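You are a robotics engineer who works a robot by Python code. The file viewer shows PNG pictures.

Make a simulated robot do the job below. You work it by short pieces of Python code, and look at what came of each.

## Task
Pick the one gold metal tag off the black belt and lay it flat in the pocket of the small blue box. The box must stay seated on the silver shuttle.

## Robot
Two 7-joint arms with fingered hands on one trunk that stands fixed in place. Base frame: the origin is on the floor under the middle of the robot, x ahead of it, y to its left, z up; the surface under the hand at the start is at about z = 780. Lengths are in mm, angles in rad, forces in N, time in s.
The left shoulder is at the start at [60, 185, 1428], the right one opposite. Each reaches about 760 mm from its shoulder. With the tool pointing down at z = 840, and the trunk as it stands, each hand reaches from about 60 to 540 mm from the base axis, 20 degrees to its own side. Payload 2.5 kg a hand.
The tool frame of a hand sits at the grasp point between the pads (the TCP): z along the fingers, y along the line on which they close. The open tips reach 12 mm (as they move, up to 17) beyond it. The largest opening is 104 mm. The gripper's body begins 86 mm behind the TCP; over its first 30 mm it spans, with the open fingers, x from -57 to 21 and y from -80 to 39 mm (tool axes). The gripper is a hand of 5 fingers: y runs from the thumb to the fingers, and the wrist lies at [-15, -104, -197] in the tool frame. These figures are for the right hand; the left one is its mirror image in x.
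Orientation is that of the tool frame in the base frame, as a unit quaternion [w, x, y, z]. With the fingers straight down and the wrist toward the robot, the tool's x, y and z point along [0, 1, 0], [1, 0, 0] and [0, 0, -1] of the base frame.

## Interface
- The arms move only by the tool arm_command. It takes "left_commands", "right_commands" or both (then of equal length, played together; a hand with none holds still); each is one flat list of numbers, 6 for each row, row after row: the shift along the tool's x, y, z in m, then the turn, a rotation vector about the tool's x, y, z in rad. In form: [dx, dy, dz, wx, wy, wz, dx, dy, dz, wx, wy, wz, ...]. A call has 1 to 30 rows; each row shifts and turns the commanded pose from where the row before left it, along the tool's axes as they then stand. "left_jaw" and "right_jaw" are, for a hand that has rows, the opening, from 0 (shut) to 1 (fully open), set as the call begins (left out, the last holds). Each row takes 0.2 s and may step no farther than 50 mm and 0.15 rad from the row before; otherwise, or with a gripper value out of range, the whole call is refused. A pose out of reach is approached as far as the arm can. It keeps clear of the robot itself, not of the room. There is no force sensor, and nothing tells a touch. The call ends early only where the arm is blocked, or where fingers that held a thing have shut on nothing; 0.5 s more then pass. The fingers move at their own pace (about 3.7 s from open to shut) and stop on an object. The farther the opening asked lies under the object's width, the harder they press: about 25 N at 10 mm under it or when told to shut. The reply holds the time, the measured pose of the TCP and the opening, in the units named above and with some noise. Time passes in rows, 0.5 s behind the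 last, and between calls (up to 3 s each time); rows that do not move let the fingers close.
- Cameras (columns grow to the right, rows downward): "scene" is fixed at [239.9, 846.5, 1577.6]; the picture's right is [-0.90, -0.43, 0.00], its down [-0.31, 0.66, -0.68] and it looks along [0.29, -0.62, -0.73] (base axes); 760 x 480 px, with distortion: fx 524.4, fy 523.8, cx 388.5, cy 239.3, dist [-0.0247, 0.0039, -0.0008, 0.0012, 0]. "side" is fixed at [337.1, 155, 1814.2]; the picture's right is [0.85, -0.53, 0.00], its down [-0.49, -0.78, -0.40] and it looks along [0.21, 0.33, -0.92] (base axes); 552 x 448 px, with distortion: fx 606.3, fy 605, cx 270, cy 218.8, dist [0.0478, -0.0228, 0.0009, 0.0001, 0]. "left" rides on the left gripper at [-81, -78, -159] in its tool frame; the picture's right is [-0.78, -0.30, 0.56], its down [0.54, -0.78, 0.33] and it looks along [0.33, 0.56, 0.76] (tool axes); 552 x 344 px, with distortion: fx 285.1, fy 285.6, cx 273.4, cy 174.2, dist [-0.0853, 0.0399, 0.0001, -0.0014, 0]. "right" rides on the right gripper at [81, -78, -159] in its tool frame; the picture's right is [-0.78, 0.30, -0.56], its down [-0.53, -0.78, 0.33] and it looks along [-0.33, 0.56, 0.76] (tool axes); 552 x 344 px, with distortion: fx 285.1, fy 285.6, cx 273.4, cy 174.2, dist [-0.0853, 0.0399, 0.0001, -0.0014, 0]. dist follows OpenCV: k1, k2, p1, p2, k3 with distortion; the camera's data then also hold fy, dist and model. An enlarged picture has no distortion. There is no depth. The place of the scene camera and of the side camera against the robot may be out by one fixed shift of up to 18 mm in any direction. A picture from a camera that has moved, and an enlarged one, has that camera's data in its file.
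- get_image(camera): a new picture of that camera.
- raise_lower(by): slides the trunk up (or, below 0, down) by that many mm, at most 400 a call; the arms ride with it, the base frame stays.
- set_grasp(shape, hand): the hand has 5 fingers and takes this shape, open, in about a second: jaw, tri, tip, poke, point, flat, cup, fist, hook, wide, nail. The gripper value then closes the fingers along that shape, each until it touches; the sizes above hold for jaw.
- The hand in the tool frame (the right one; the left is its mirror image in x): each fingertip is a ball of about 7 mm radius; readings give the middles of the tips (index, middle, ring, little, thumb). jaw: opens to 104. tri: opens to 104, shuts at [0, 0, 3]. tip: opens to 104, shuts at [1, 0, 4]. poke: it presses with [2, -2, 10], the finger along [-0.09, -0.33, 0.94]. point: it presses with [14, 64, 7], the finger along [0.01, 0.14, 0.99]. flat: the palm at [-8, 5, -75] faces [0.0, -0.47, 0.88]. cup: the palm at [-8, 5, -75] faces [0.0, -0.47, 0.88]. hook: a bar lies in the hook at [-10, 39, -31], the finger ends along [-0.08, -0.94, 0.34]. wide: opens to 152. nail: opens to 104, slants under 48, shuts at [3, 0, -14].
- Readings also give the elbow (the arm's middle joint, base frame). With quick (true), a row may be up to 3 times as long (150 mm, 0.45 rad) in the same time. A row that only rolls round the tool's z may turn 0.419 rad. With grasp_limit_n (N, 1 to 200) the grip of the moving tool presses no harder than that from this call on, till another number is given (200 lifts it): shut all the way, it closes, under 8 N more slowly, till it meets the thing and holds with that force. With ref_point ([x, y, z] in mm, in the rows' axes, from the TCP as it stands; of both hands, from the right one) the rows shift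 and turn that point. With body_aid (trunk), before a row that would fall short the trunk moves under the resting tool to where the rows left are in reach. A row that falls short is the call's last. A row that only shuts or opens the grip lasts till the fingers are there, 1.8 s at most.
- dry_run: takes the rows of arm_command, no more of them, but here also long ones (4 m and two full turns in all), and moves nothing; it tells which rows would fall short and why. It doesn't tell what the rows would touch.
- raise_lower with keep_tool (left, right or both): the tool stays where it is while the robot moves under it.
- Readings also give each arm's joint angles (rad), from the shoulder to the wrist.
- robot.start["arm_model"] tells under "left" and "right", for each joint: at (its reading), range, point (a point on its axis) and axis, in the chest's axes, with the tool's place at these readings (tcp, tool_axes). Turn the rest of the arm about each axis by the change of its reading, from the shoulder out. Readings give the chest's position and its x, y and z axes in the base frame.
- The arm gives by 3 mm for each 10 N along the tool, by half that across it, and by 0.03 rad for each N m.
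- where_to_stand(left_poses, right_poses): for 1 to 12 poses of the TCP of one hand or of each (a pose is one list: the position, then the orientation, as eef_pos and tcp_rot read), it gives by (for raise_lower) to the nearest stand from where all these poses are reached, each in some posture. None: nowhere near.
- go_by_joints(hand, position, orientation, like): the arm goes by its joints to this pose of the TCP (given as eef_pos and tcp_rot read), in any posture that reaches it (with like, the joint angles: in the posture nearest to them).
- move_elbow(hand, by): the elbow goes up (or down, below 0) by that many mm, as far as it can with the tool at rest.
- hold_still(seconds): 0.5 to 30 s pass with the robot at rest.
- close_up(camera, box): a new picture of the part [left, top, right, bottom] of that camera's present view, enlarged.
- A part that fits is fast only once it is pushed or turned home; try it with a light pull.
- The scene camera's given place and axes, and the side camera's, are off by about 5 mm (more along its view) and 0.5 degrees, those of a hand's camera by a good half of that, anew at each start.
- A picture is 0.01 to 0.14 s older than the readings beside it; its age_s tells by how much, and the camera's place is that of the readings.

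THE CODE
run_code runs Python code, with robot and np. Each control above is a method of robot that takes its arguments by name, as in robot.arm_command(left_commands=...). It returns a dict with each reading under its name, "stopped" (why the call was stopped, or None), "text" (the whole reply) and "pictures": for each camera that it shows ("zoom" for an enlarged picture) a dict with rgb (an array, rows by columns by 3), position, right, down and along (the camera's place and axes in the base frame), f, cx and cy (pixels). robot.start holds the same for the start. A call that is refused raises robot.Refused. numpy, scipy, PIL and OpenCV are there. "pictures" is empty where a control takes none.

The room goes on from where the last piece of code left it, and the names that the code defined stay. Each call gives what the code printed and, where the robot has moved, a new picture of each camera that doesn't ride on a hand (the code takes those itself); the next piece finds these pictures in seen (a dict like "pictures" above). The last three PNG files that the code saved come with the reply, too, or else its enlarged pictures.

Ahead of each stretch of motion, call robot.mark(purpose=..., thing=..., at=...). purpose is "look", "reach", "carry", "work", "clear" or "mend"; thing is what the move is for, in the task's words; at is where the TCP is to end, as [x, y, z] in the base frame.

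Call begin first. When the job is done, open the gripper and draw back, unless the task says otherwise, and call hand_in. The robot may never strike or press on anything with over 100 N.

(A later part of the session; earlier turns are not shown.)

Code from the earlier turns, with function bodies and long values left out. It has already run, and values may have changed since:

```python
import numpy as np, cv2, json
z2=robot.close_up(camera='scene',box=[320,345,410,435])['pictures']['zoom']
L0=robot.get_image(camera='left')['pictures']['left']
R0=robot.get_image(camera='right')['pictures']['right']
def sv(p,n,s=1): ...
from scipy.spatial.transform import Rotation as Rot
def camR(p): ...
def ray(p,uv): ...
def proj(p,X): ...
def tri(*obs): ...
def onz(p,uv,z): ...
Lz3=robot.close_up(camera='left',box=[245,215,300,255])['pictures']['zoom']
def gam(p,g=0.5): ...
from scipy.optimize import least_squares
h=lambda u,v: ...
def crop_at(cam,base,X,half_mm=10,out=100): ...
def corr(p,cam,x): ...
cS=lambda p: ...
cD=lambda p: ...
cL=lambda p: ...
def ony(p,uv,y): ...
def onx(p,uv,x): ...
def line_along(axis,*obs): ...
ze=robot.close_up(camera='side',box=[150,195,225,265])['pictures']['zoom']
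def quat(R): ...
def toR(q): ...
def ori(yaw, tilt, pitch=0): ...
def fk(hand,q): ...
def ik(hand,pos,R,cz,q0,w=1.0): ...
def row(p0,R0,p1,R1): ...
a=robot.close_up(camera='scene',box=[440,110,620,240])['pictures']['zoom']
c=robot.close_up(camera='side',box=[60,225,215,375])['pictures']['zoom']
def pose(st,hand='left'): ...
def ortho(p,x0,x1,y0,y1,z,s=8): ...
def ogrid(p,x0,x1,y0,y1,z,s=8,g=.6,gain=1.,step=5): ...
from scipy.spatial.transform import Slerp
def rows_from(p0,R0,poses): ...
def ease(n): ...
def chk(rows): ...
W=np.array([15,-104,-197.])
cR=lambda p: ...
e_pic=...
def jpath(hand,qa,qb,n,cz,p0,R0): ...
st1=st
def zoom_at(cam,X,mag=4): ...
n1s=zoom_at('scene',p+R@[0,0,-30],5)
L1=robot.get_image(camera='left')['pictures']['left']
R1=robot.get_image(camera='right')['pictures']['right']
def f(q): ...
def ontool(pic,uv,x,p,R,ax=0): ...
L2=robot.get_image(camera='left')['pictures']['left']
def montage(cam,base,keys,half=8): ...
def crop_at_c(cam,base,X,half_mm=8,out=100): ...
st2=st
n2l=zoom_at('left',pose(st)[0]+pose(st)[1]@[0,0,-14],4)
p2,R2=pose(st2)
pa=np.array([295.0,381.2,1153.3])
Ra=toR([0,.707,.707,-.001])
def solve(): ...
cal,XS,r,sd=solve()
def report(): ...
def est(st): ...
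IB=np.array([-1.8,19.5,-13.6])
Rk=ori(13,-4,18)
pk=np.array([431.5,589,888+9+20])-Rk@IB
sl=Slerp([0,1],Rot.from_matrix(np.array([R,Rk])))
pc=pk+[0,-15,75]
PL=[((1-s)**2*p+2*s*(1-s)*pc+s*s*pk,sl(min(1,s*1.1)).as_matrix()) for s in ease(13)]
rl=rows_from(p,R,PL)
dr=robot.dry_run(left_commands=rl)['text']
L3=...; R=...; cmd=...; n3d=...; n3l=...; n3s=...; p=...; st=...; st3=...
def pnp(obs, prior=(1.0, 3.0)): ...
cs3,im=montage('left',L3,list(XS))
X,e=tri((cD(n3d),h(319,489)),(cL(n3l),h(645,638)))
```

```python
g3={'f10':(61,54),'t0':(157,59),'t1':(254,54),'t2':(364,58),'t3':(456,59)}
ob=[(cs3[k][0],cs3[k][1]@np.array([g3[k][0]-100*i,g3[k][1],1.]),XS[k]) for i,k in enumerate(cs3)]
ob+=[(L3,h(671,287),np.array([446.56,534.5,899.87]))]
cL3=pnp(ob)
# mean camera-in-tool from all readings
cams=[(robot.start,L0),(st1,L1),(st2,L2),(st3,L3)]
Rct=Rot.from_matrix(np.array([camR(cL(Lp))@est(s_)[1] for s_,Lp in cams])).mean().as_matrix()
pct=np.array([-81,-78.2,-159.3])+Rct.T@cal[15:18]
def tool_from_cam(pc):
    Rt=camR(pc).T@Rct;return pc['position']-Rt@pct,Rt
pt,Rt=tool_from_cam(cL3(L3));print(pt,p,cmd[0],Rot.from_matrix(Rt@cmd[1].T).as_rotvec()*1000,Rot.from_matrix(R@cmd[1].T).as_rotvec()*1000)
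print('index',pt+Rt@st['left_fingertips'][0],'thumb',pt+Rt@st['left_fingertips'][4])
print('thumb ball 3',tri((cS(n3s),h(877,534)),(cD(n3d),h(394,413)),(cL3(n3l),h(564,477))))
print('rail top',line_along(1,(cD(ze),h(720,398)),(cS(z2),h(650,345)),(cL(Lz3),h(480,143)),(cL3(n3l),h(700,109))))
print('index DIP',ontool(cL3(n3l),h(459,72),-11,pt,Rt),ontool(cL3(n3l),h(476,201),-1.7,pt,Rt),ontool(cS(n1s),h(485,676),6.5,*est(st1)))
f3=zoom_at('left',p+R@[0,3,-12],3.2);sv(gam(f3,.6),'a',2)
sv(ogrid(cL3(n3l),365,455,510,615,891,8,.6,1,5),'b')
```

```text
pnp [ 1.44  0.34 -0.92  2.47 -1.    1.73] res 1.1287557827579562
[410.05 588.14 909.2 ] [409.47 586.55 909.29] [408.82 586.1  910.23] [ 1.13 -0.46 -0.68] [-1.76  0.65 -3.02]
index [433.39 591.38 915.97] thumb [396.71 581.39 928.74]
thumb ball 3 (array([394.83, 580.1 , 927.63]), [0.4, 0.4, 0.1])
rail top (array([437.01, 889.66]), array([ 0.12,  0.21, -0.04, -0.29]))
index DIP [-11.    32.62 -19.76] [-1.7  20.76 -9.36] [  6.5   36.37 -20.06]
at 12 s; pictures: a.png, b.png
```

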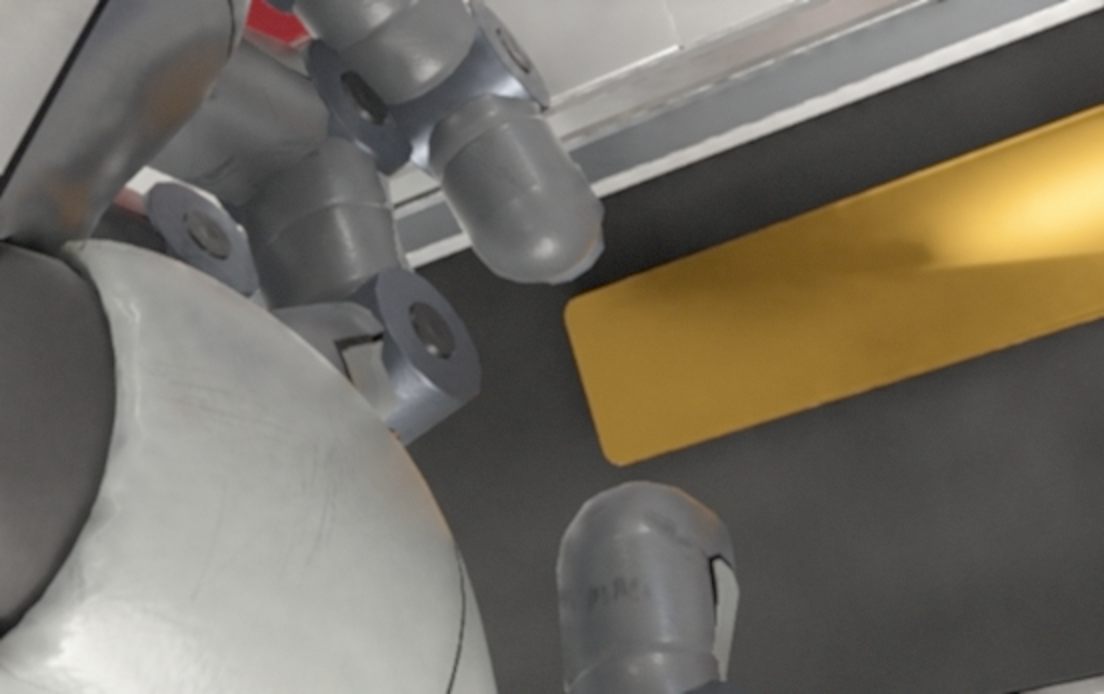

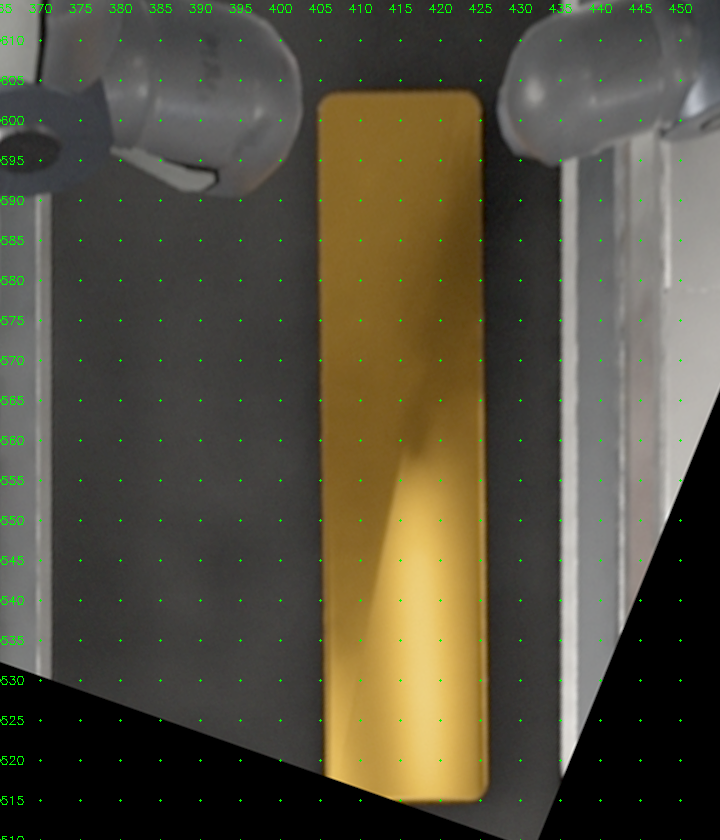

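```python
IB=np.array([-1.7,20.1,-13.8])
PL=[(np.array(b_)-Rk@IB,Rk) for b_ in [(432,589.2,911),(431.8,589,905),(431.5,589,901),(430.5,589,898.8)]]
for s in (.2,.4,.6,.8,1):
    Rs=ori(13+2*s,-4*(1-s),18*(1-s**1.3));b_=np.array([430.5,589,898.4])*(1-s)+np.array([421,591.6,897.8])*s
    PL.append((b_-Rs@IB,Rs))
PL.append((PL[-1][0]-[0,0,1.1],PL[-1][1]))
def go(PL,**kw):
    global st,cmd,p,R
    rl=rows_from(*cmd,PL);print(chk(rl))
    st=robot.arm_command(left_commands=rl,**kw);cmd=PL[-1];p,R=est(st)
    print('\n'.join(l for l in st['text'].split('\n') if not l.startswith(('right','chest a'))))
    print('cmd',cmd[0],'est',p,'drot',Rot.from_matrix(R@cmd[1].T).as_rotvec()*1000)
    if st['stopped']: cmd=(p,R)
def look(X,dm=5):
    global nl,ns,nd
    nl=robot.close_up(camera='left',box=[190,140,411,278])['pictures']['zoom'];ns=zoom_at('scene',np.array(X,float),6);nd=zoom_at('side',np.array(X,float),dm)
    sv(gam(nl,.7),'a',2);sv(gam(ns,.7),'b',2);sv(gam(nd,.7),'c',2)
nl3=robot.close_up(camera='left',box=[190,140,411,278])['pictures']['zoom']
robot.mark(purpose='reach',thing='gold metal tag',at=[float(v) for v in PL[-1][0]])
go(PL);st4=st
look([410,570,895]);nl4=nl
```

```text
(10, np.float64(6.012625165958258), np.float64(0.0805826637972001))
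clock: 14.3
left_eef_pos: [403.5, 589.1, 886.4]
left_tcp_rot: [0.001, 0.609, 0.793, 0.003]
left_width: 24.4
left_shape: nail
left_fingertips: [[-1.8, 19.7, -12.6], [9.3, -4.9, -46.9], [25.1, -7.1, -56.5], [35.9, -7.9, -62.4], [-2.2, -19.9, -14.3]]
left_joint angles: [0.028, 1.101, 0.279, 1.105, 1.216, -0.988, -0.333]
left_elbow: [81.9, 425.3, 1082.8]
left joints allow a turn about the tool's z of: [0.524, -2.094]
trunk travel left (down, up): [-594.0, 346.0]
chest position: [-0.1, -0.2, 1199.7]
cmd [401.14 588.04 882.9 ] est [403.27 588.94 885.68] drot [ 2.06 -5.27 -0.67]
at 14 s; pictures: scene, side, a.png, b.png, c.png
```

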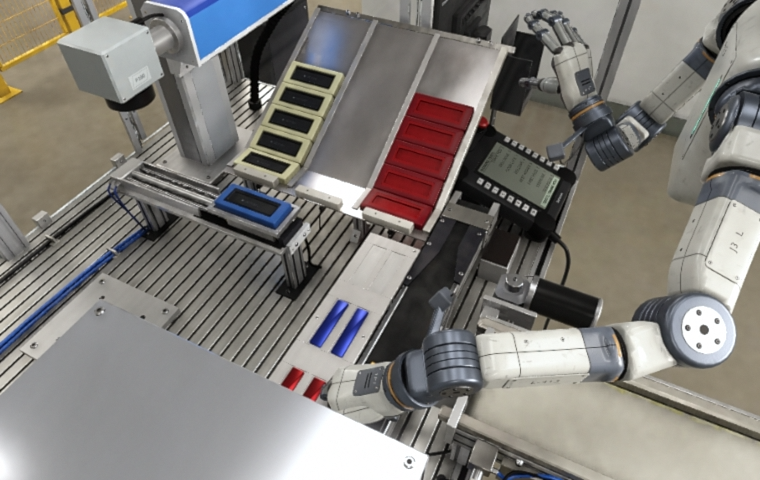

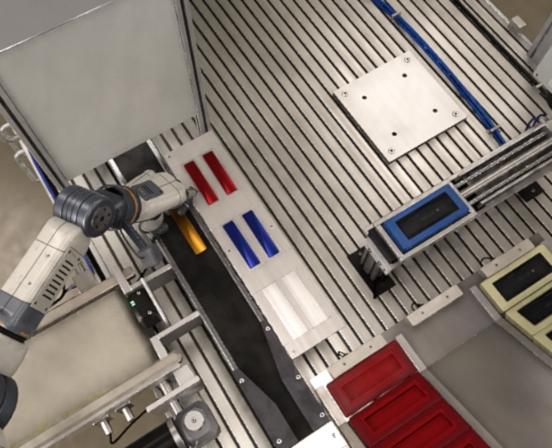

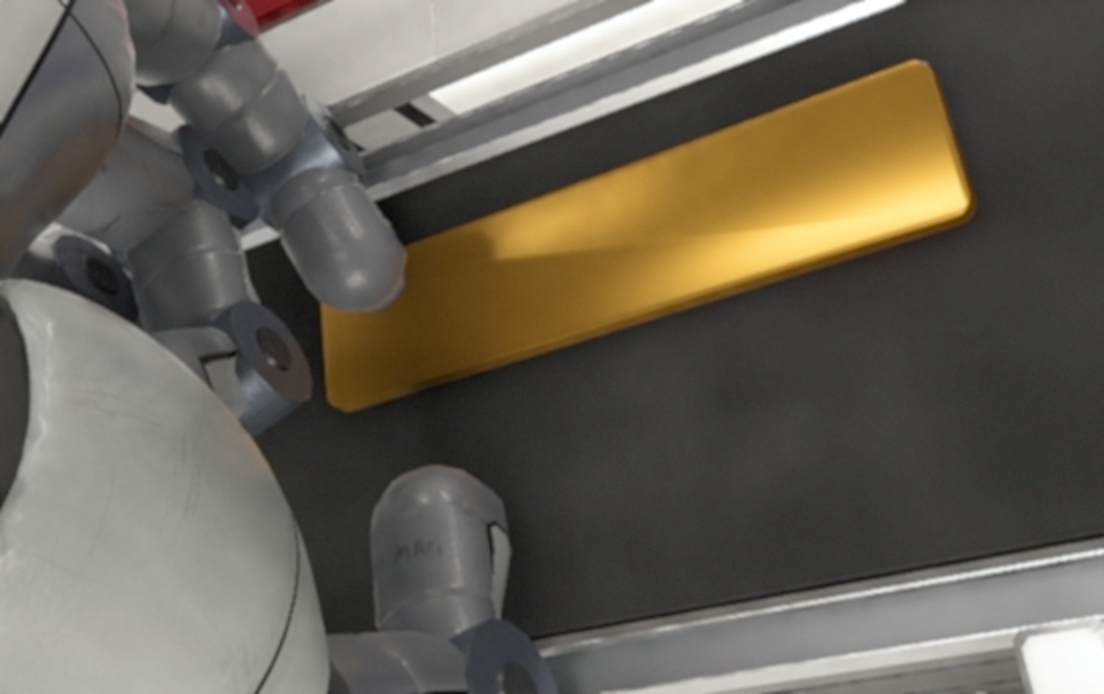

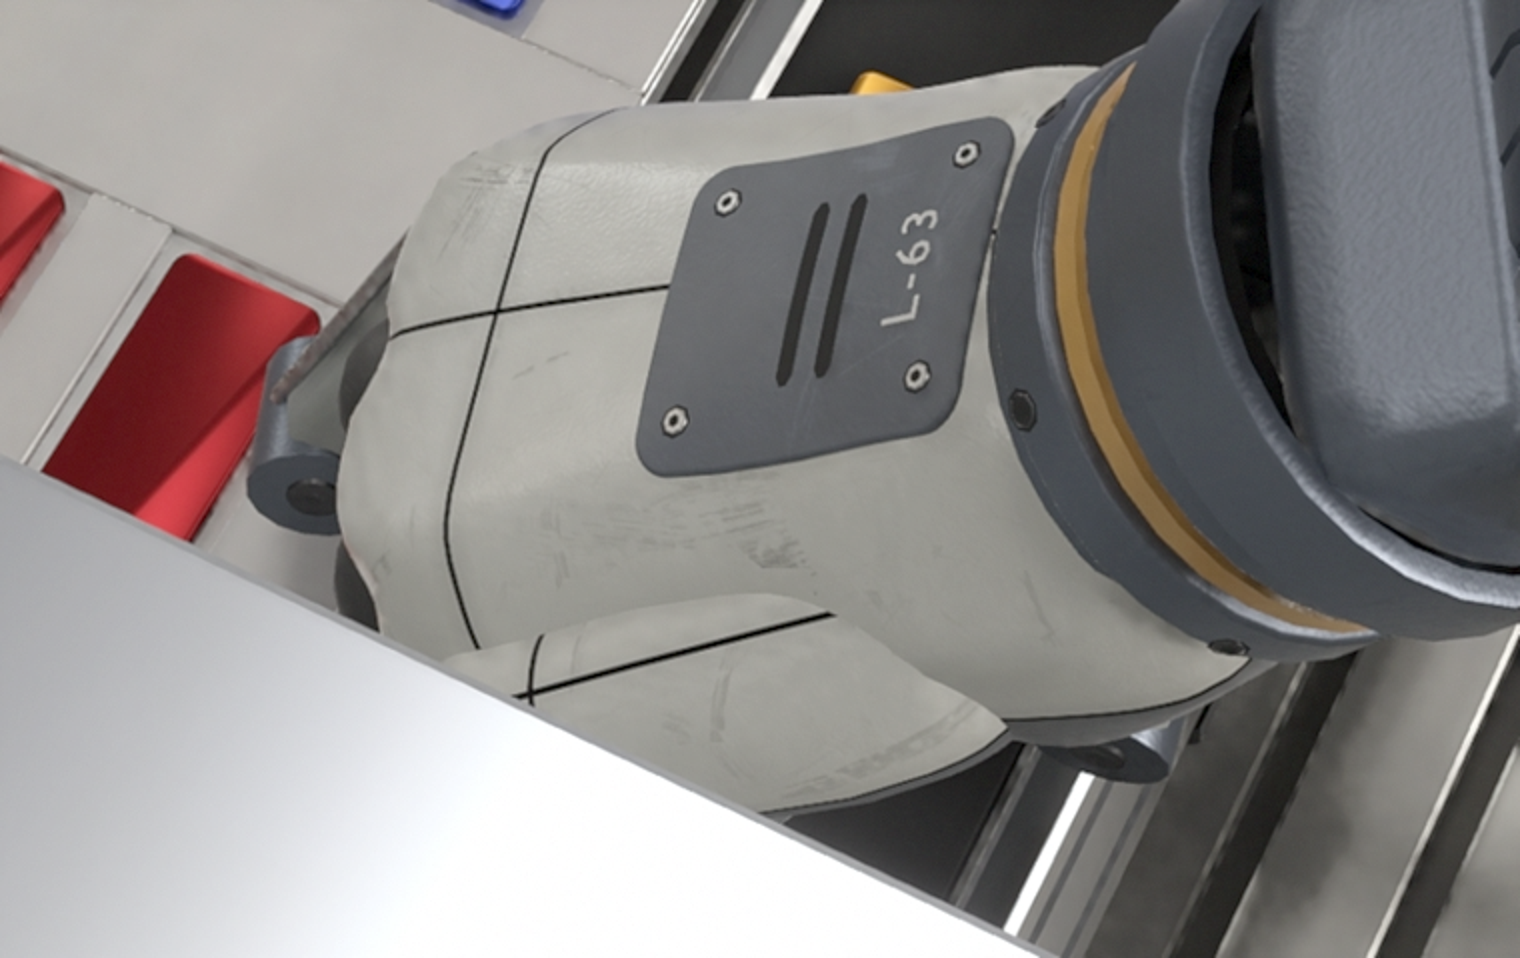

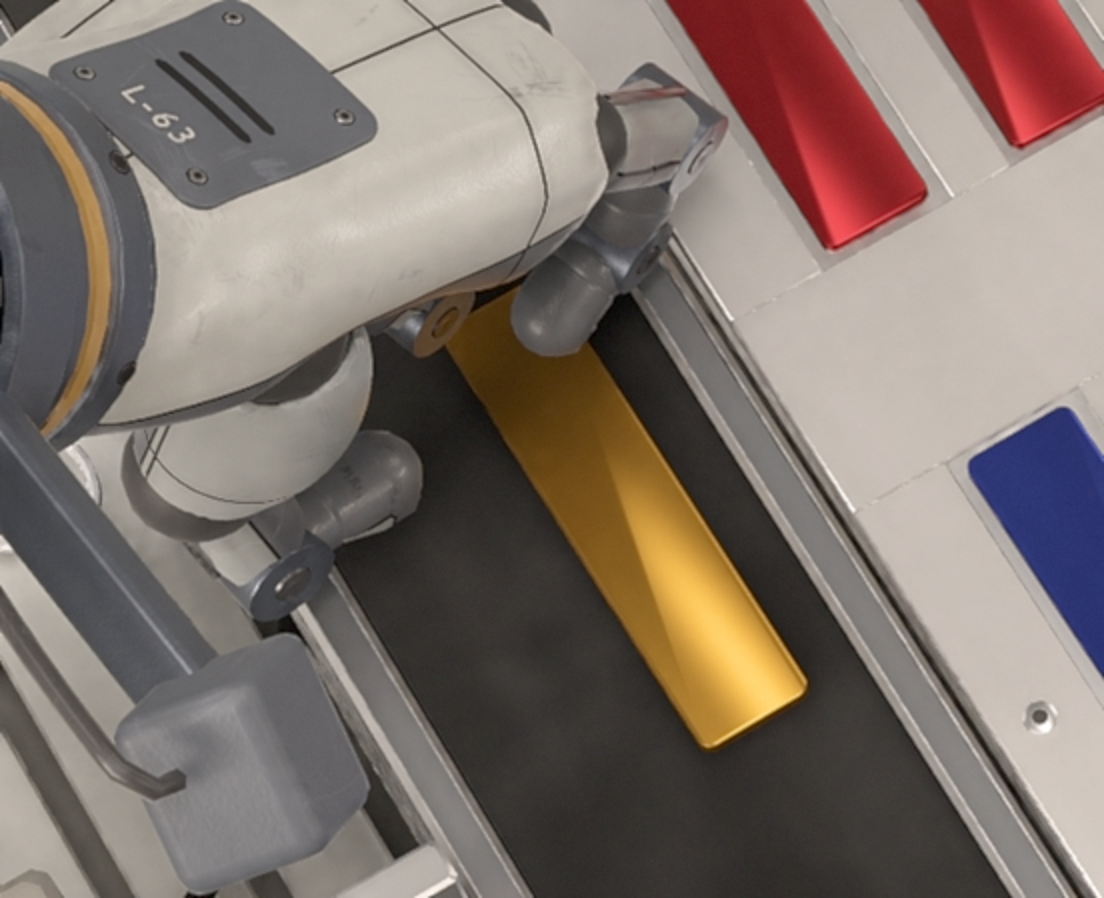

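```python
L4=robot.get_image(camera='left')['pictures']['left']
# extra landmarks on the tray, from both fixed cameras
XS['pc']=np.array([446.56,534.5,899.87])
cs4,im=montage('left',L4,['f10','f9','f0','pc','t0','t2','t3']);sv(im,'b',2);print(list(cs4))
sv(np.hstack([ogrid(cD(nd),365,455,505,615,891,7,.6,1,5),ogrid(cL(nl),365,455,505,615,891,7,.6,1,5)]),'a')
sv(np.hstack([gam(nl3,.6)[20:330,80:300],gam(nl4,.6)[20:330,80:300]]),'c',3)
print(tool_from_cam(cL(L4))[0])
```

```text
['f10', 'pc', 't0', 't2', 't3']
[402.44 588.64 885.9 ]
at 14 s; pictures: b.png, a.png, c.png
```

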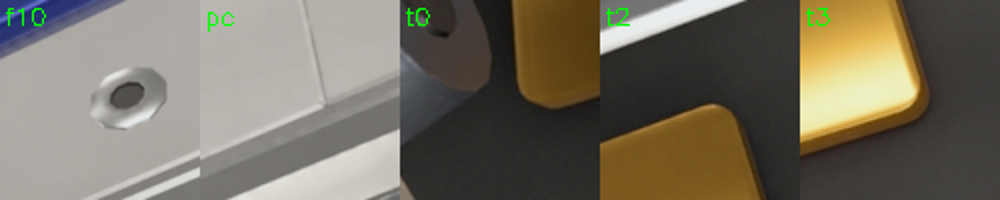

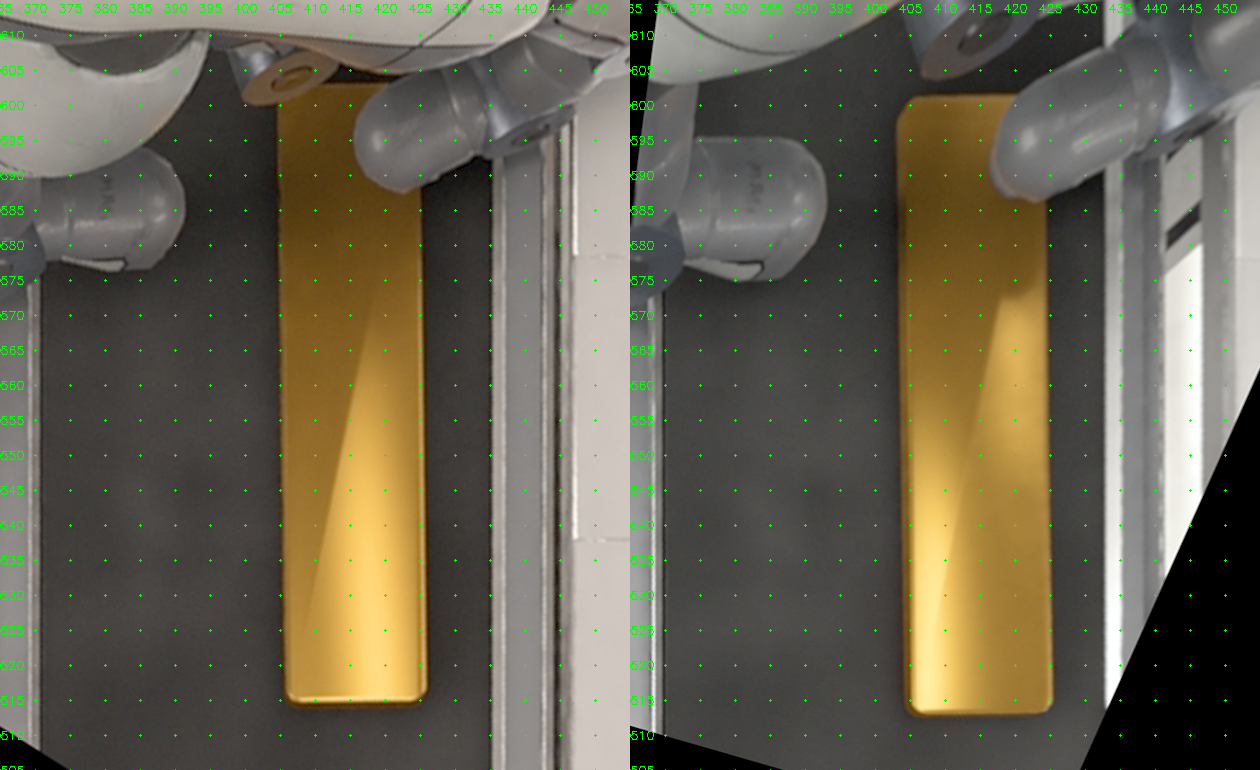

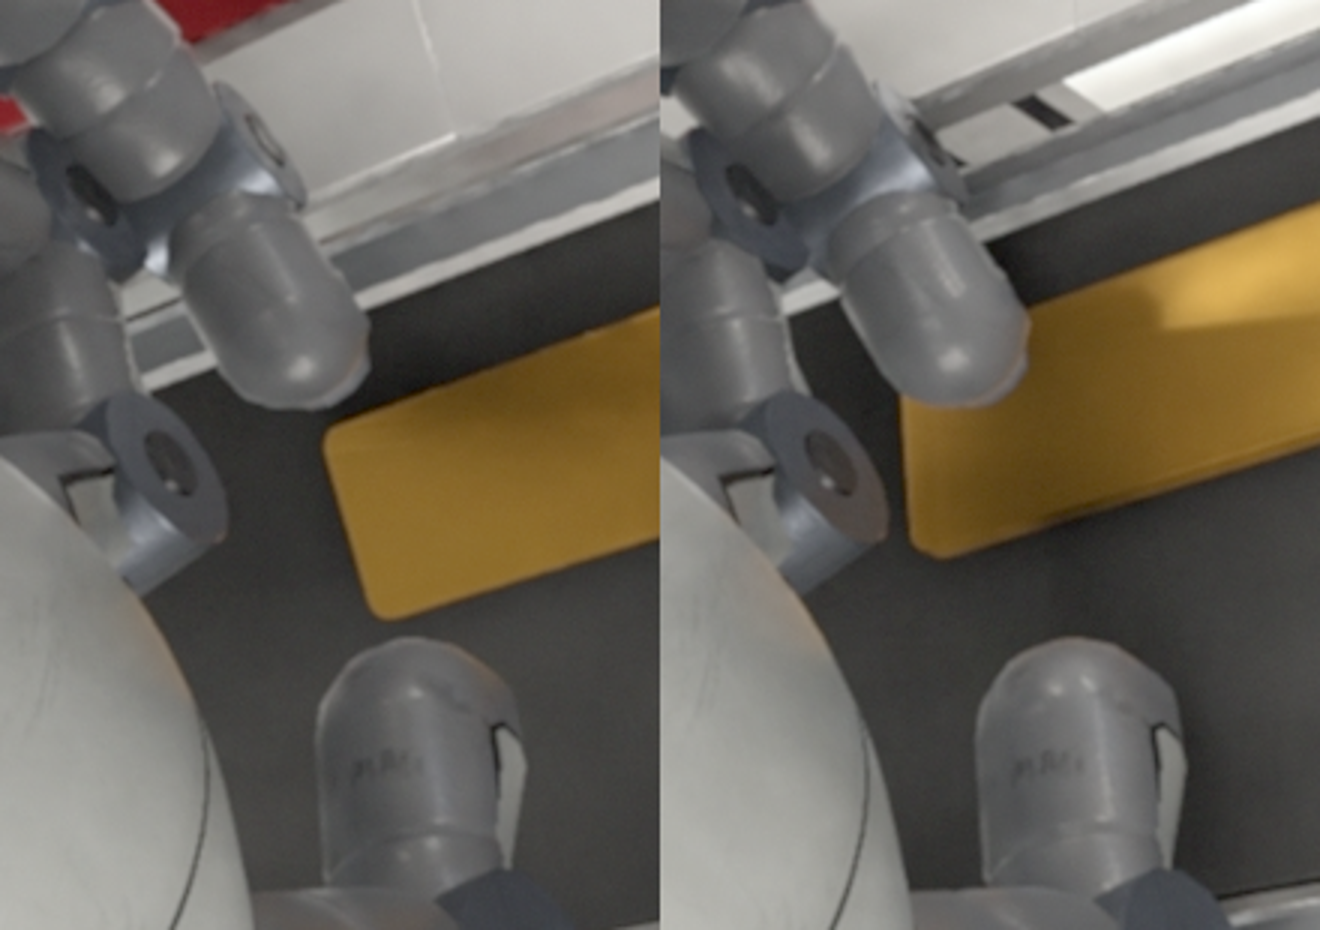

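```python
g4={'f10':(126,95),'pc':(324,104),'t0':(518,106),'t2':(732,97),'t3':(927,108)}
ob=[(cs4[k][0],cs4[k][1]@np.array([h(*g4[k])[0]-100*i,h(*g4[k])[1],1.]),XS[k]) for i,k in enumerate(cs4)]
cL4=pnp(ob);pt,Rt=tool_from_cam(cL4(L4));print(pt,p)
for n,ud,ul in [('index DIP side',(648,257),(341,132)),('index ball',(553,314),(352,258)),('thumb ball',(378,475),(440,531)),('thumb IP side',(292,582),(517,690)),('mid DIP',(447,322),(274,348))]:
    X,e=tri((cD(nd),h(*ud)),(cL4(nl),h(*ul)));print(n,X,e,R.T@(X-p))
scr=[((85,73),(916,376)),((233,17),(674,420)),((345,117),(727,202)),((197,176),(965,153))]
S4=np.array([tri((cD(nd),h(*u)),(cS(ns),h(*v)))[0] for u,v in scr]);print((S4-p)@R)
scr0=[((178,316),(988,92)),((353,272),(770,162)),((421,396),(818,67))]
S0=np.array([tri((cD(c),h(*u)),(cS(a),h(*v)))[0] for u,v in scr0]);print((S0-pa)@Ra)
S3=np.array([tri((cD(n3d),h(*u)),(cS(n3s),h(*v)))[0] for u,v in [((389,128),(506,78))]]);print((S3-est(st3)[0])@est(st3)[1])
X=tri((cD(nd),h(119,161)),(cS(ns),h(1049,111)));print(X,R.T@(X[0]-p))
print('tag thickness: near bottom edge',line_along(1,(cL4(nl),h(850,256)),(cD(nd),h(655,668))))
```

```text
pnp [ 0.91  1.57 -0.35  2.12 -0.79  0.3 ] res 0.42677386177704335
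[403.45 590.56 885.8 ] [403.27 588.94 885.68]
index DIP side [439.9  590.9  901.44] [0.4, 0.4] [ -7.56  35.98 -15.56]
index ball [421.78 591.57 899.27] [0.1, 0.1] [ -2.22  18.64 -13.48]
thumb ball [383.88 582.88 896.72] [0.0, 0.0] [ -0.84 -20.24 -11.16]
thumb IP side [363.11 569.23 906.47] [0.4, 0.4] [ -8.66 -43.78 -21.04]
mid DIP [404.86 591.9  916.01] [0.1, 0.1] [  2.48   2.47 -30.31]
[[  25.64  -25.67 -132.9 ]
 [  25.73   -0.96 -114.59]
 [   1.3    -0.9  -114.45]
 [   1.3   -25.78 -133.03]]
[[  24.08  -25.36 -133.45]
 [  24.34   -0.62 -114.86]
 [   0.04   -0.73 -115.19]]
[[  3.85 -20.97 -99.41]]
(array([ 368.14,  583.24, 1033.99]), [0.4, 0.4]) [   3.66  -34.58 -148.5 ]
tag thickness: near bottom edge (array([406.38, 887.98]), array([-0., -0.]))
at 14 s; pictures: none, as the robot has not moved
```

```python
PL=[]
for b_,s in [((422,591,902),.15),((424.5,590,903.5),.43),((427.5,589,903.5),.72),((430,588.3,902.5),1),((430.4,588,899),1),((430.4,588,896),1)]:
    Rs=ori(15-2*s,-8*s,26*s);PL.append((np.array(b_)-Rs@IB,Rs))
print(robot.dry_run(left_commands=rows_from(*cmd,PL))['text'].split('\n')[0])
robot.mark(purpose='mend',thing='gold metal tag',at=[float(v) for v in PL[-1][0]])
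go(PL);st5=st
look([410,570,895]);print('ball',p+R@IB,'from cam',tool_from_cam(cL(nl))[0])
```

```text
every row is in reach
(6, np.float64(6.754073056985467), np.float64(0.1372727827145833))
clock: 16.0
left_eef_pos: [405.8, 589.1, 903.1]
left_tcp_rot: [-0.186, 0.59, 0.776, -0.121]
left_width: 22.2
left_shape: nail
left_fingertips: [[-2.9, 14.0, -15.8], [9.3, -4.9, -46.9], [25.1, -7.1, -56.5], [35.9, -7.9, -62.4], [-1.4, -21.5, -15.4]]
left_joint angles: [0.932, 0.986, -0.353, 0.597, 0.791, -1.365, -0.396]
left_elbow: [195.6, 405.6, 1124.9]
left joints allow a turn about the tool's z of: [0.0, -1.222]
trunk travel left (down, up): [-594.0, 346.0]
chest position: [-2.0, -2.6, 1199.5]
cmd [406.41 584.7  892.68] est [406.83 589.87 901.31] drot [ 13.06 -27.28   8.05]
ball [430.69 593.31 905.33] from cam [406.27 590.08 903.19]
at 16 s; pictures: scene, side, a.png, b.png, c.png
```

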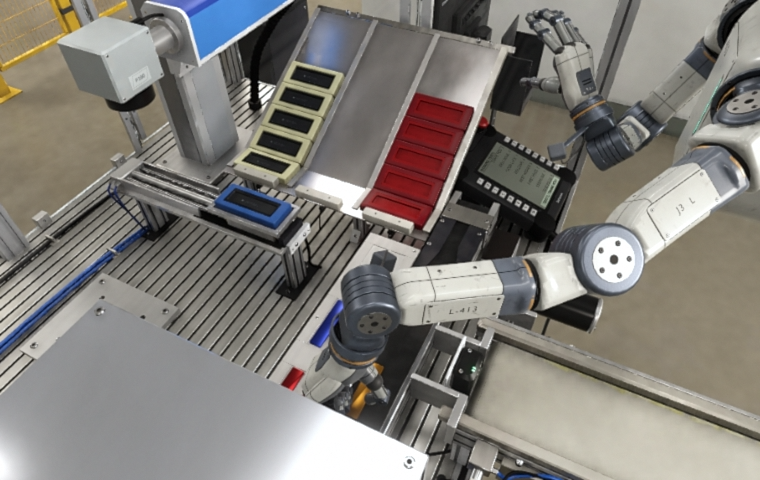

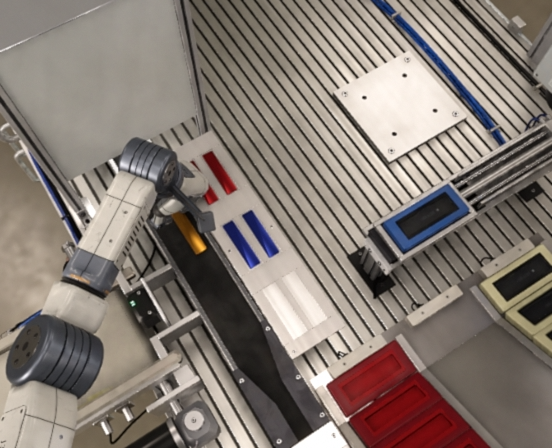

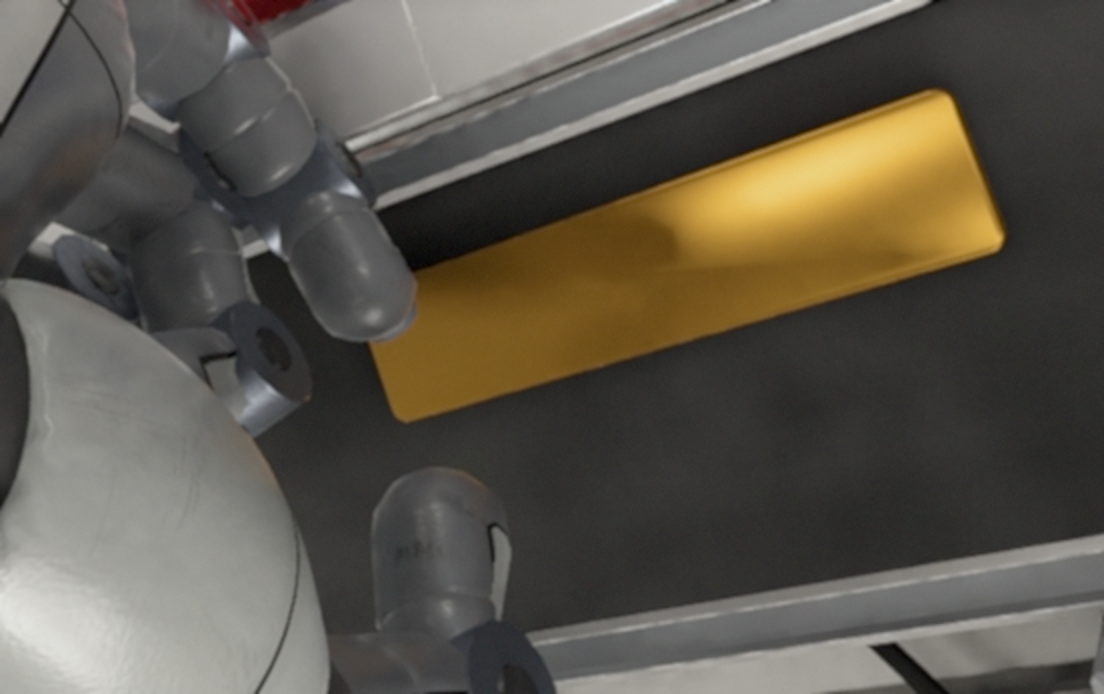

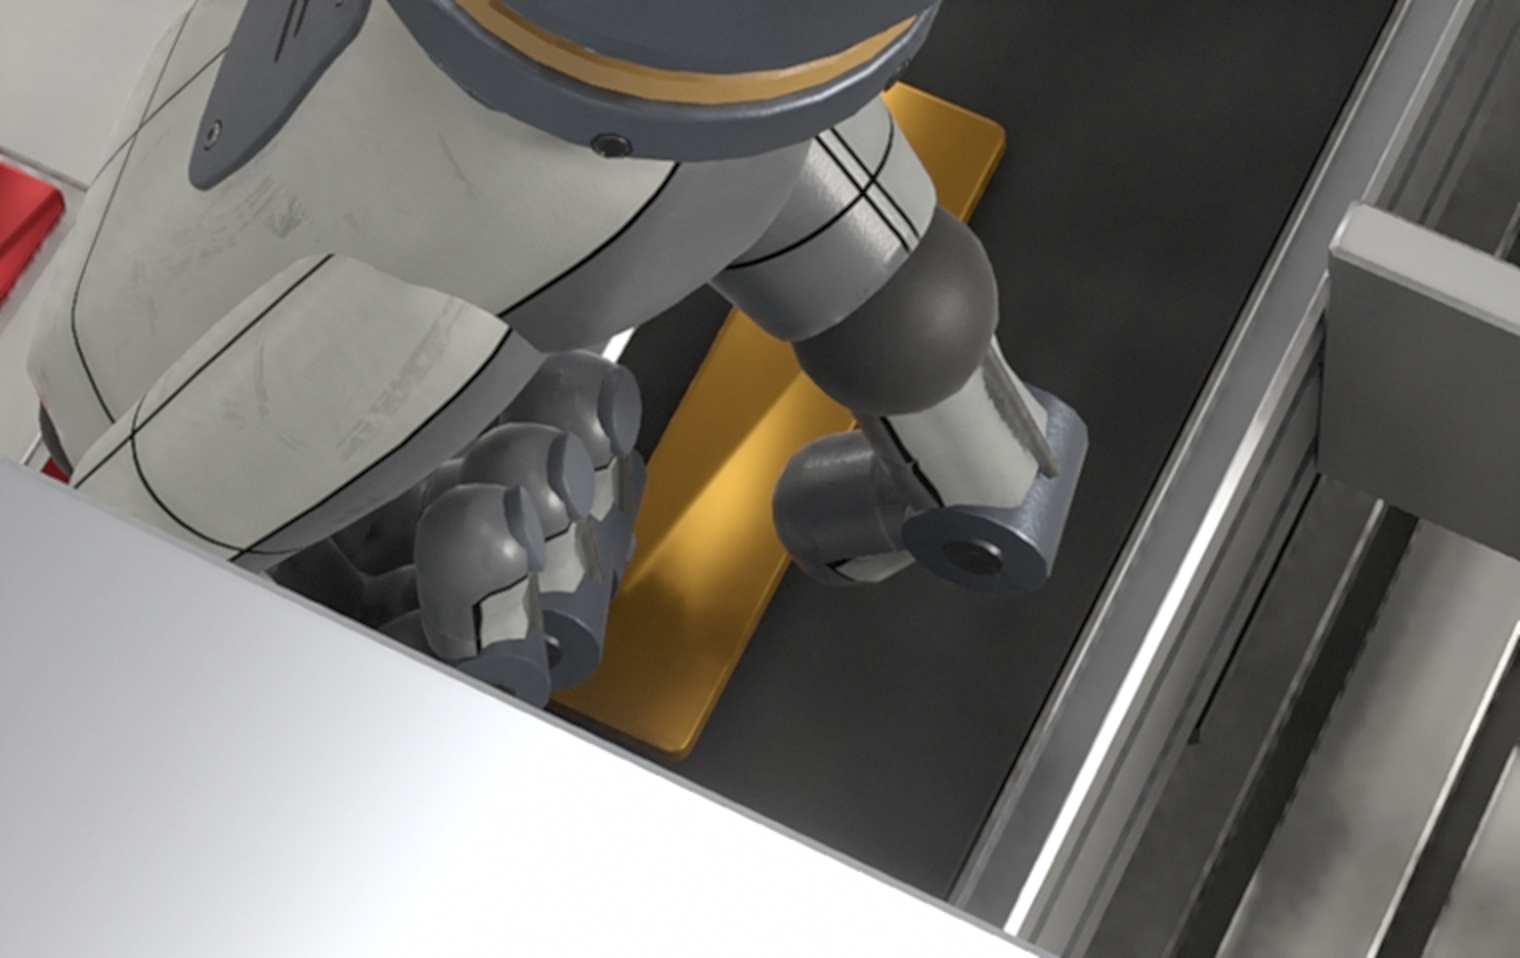

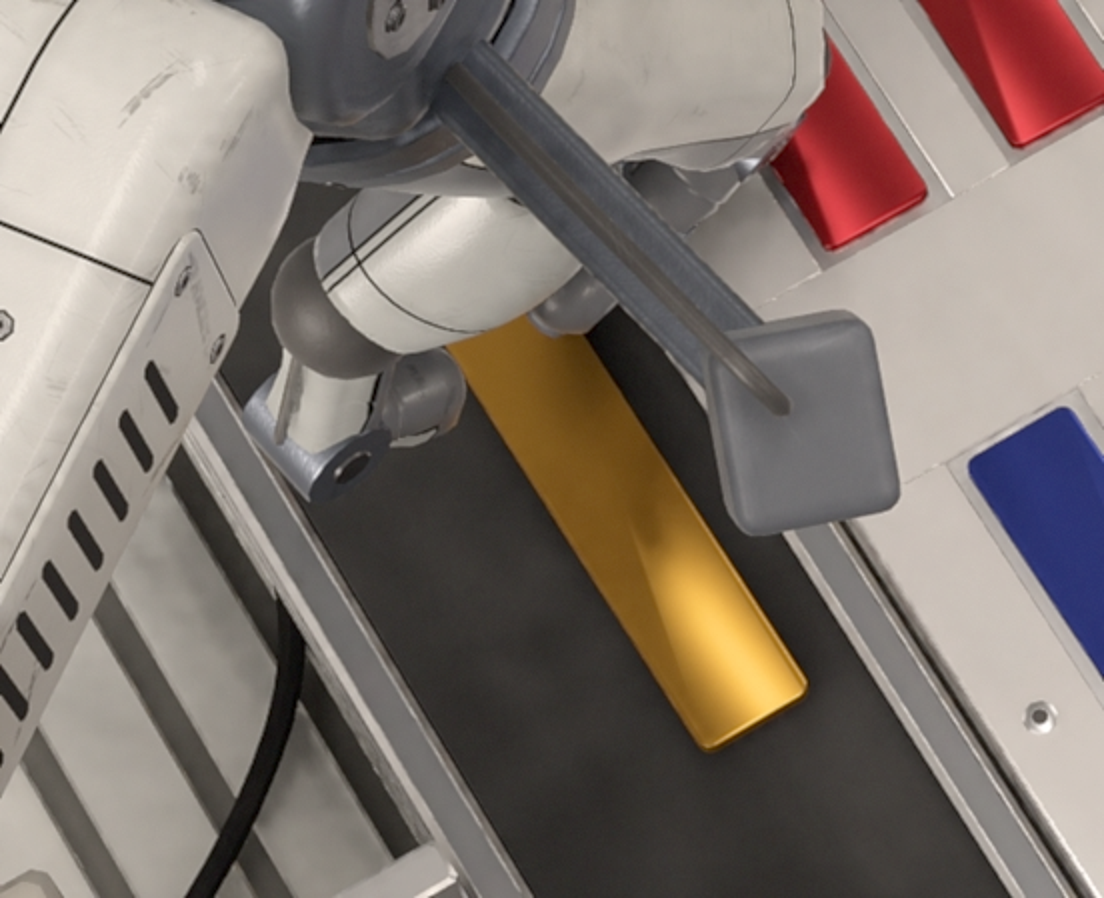

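```python
Rk=ori(10,-3,8);pk=np.array([430.5,588,917])-Rk@[0,51,0]
p0=cmd[0]+[-2,0,14];PL=[(p0,cmd[1])]
sl=Slerp([0,1],Rot.from_matrix(np.array([cmd[1],Rk])))
for s in np.linspace(0,1,12)[1:]:
    s2=1-(1-s)**2;PL.append((p0+(pk-p0)*[s,s,s2],sl(s2).as_matrix()))
print(pk,robot.dry_run(left_commands=rows_from(*cmd,PL))['text'].split('\n')[0])
robot.mark(purpose='mend',thing='gold metal tag',at=[float(v) for v in PL[-1][0]])
go(PL,left_jaw=90/104);st6=st
look([390,575,905],4);nl=robot.close_up(camera='left',box=[150,110,400,344])['pictures']['zoom'];sv(gam(nl,.7),'a',2)
print('tips',p+np.array(st['left_fingertips'])@R.T,'from cam',tool_from_cam(cL(nl))[0])
```

```text
[380.83 578.86 924.09] every row is in reach
(12, np.float64(14.142135623730951), np.float64(0.058113386847646074))
clock: 18.8
left_eef_pos: [381.9, 578.5, 922.6]
left_tcp_rot: [-0.065, 0.639, 0.766, -0.036]
left_width: 89.8
left_shape: nail
left_fingertips: [[0.7, 52.1, 4.3], [9.3, -4.9, -46.9], [25.1, -7.1, -56.5], [35.9, -7.9, -62.4], [0.4, -52.3, 2.6]]
left_joint angles: [0.002, 1.243, 0.244, 1.189, 1.264, -1.164, -0.291]
left_elbow: [80.1, 443.4, 1113.2]
left joints allow a turn about the tool's z of: [0.524, -2.094]
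trunk travel left (down, up): [-594.0, 346.0]
chest position: [-0.0, 0.6, 1198.6]
cmd [380.83 578.86 924.09] est [381.92 578.79 922.61] drot [ 0.37 -0.46  2.69]
tips [[431.89 589.06 911.18]
 [382.34 585.78 970.16]
 [378.82 600.65 980.79]
 [376.99 610.96 987.3 ]
 [330.55 569.74 927.3 ]] from cam [380.45 579.47 922.65]
at 19 s; pictures: scene, side, b.png, c.png, a.png
```

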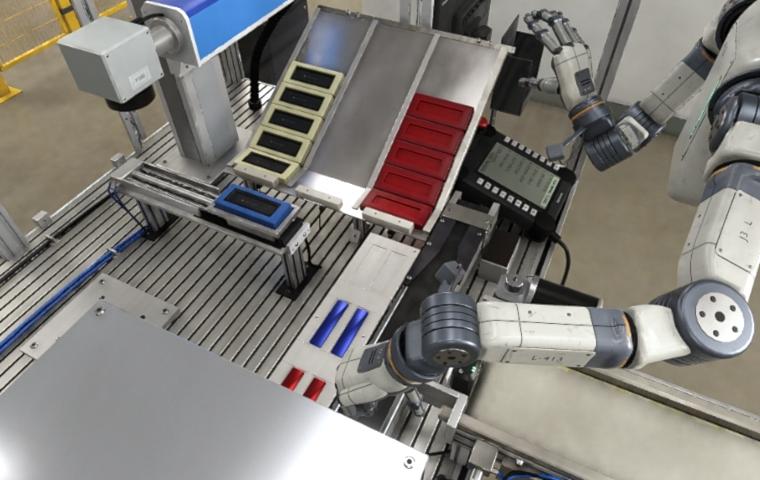

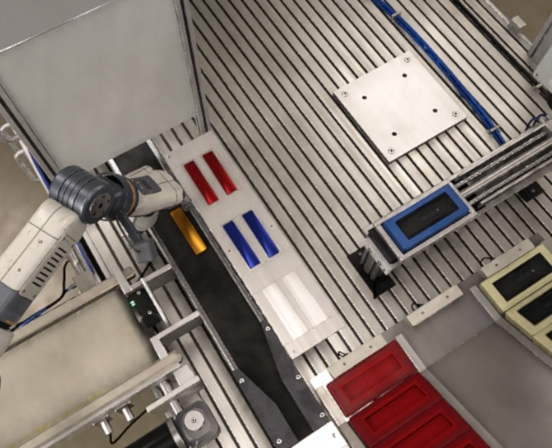

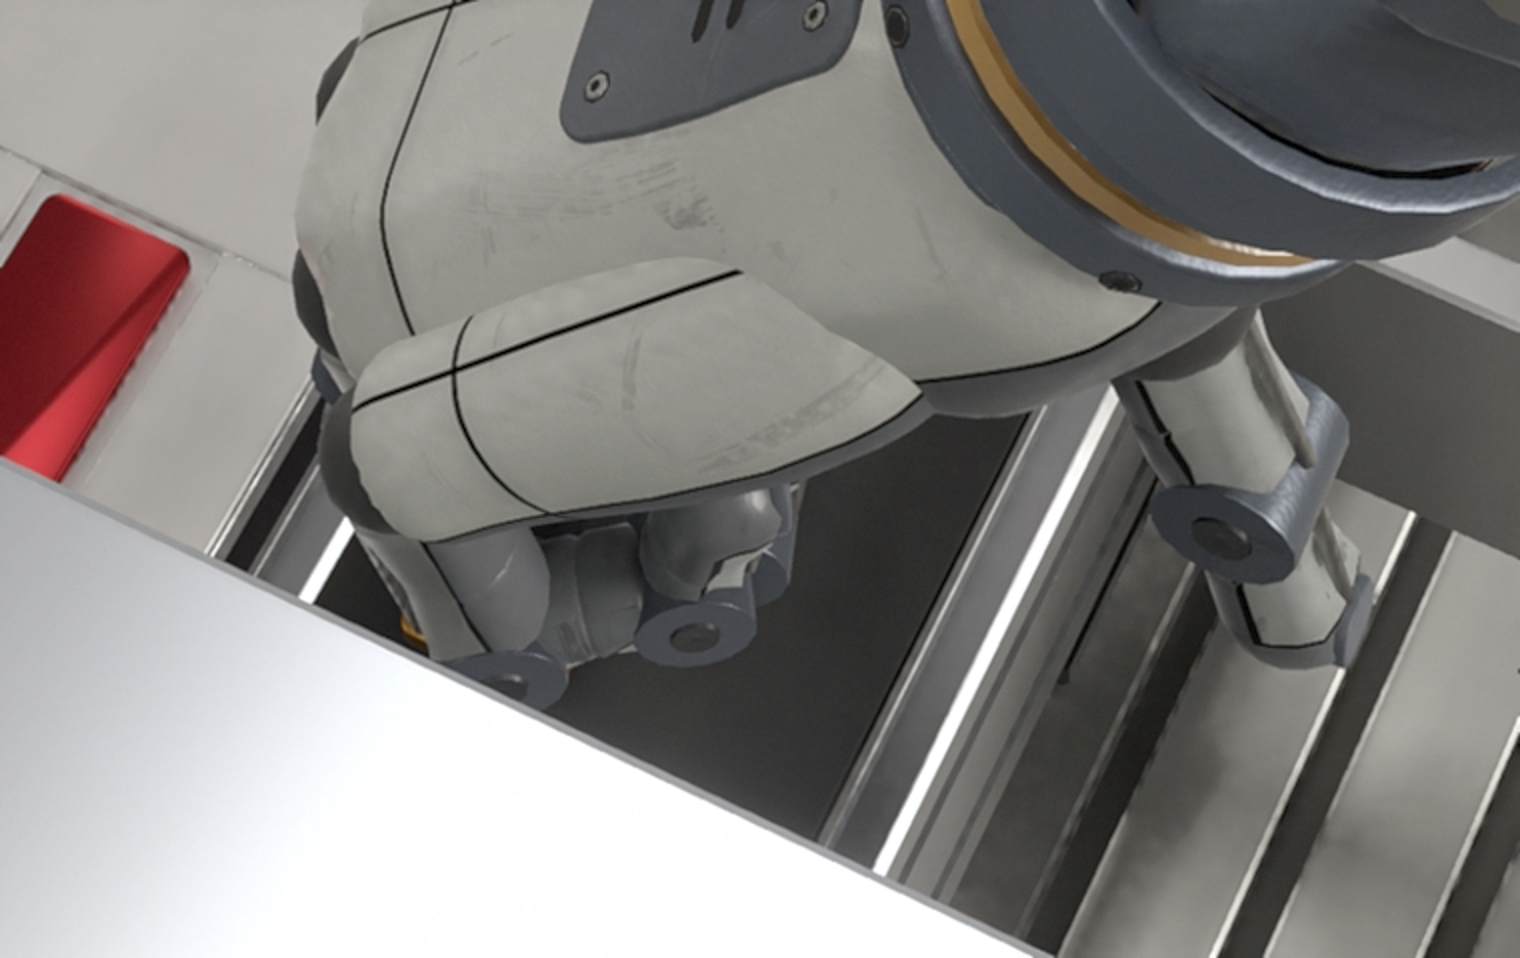

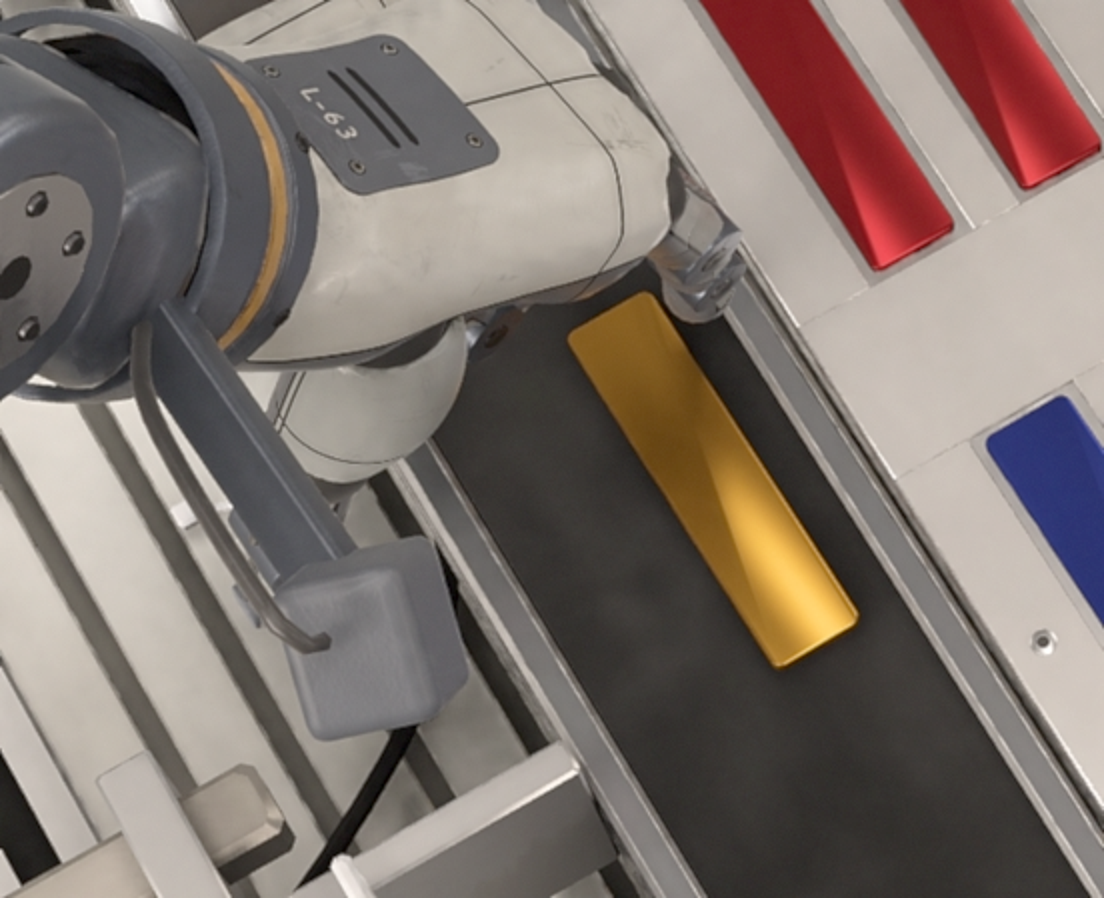

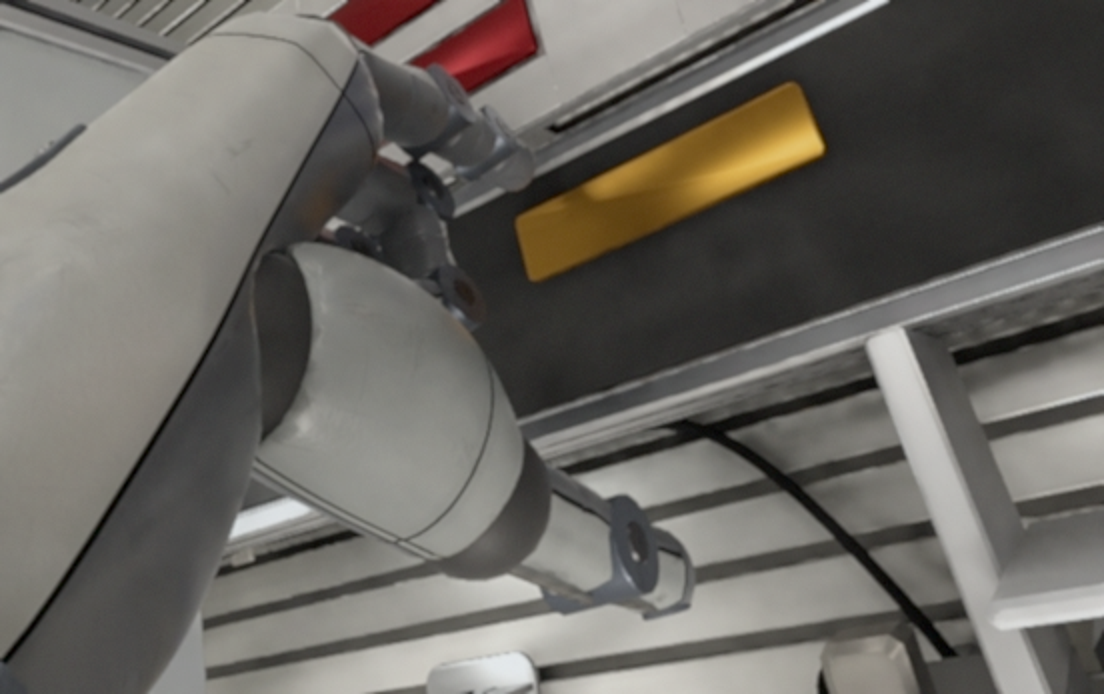

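```python
print('beige rail end',tri((cD(nd),h(247,768)),(cS(e_pic),h(251,706))),tri((cD(nd),h(283,825)),(cS(e_pic),h(268,677))))
print('frame',tri((cD(nd),h(146,755)),(cS(e_pic),h(281,742))))
ob=[(nl,h(527,284),XS['t0']),(nl,h(513,217),XS['t1']),(nl,h(798,79),XS['t2']),(nl,h(826,151),XS['t3'])]
cL6=pnp(ob);pt,Rt=tool_from_cam(cL6(nl));print(pt,pt+Rt@[.7,52.1,4.3])
scr=[((271,70),(814,15)),((389,48),(597,86))]
S=np.array([tri((cD(nd),h(*u)),(cS(ns),h(*v)))[0] for u,v in scr]);print((S-p)@R)
print(onz(cD(nd),h(698,289),912))
```

```text
beige rail end (array([306.3 , 550.63, 897.75]), [0.6, 0.6]) (array([305.9 , 536.66, 896.1 ]), [0.4, 0.4])
frame (array([290.77, 561.29, 903.71]), [0.7, 0.7])
pnp [ 2.19  1.67 -2.55 -0.98 -2.31  1.19] res 0.5412726076198418
[382.89 581.04 920.11] [432.85 591.42 908.69]
[[  26.11  -24.56 -132.55]
 [  26.07   -0.01 -113.9 ]]
[431.34 587.61 912.  ]
at 19 s; pictures: none, as the robot has not moved
```

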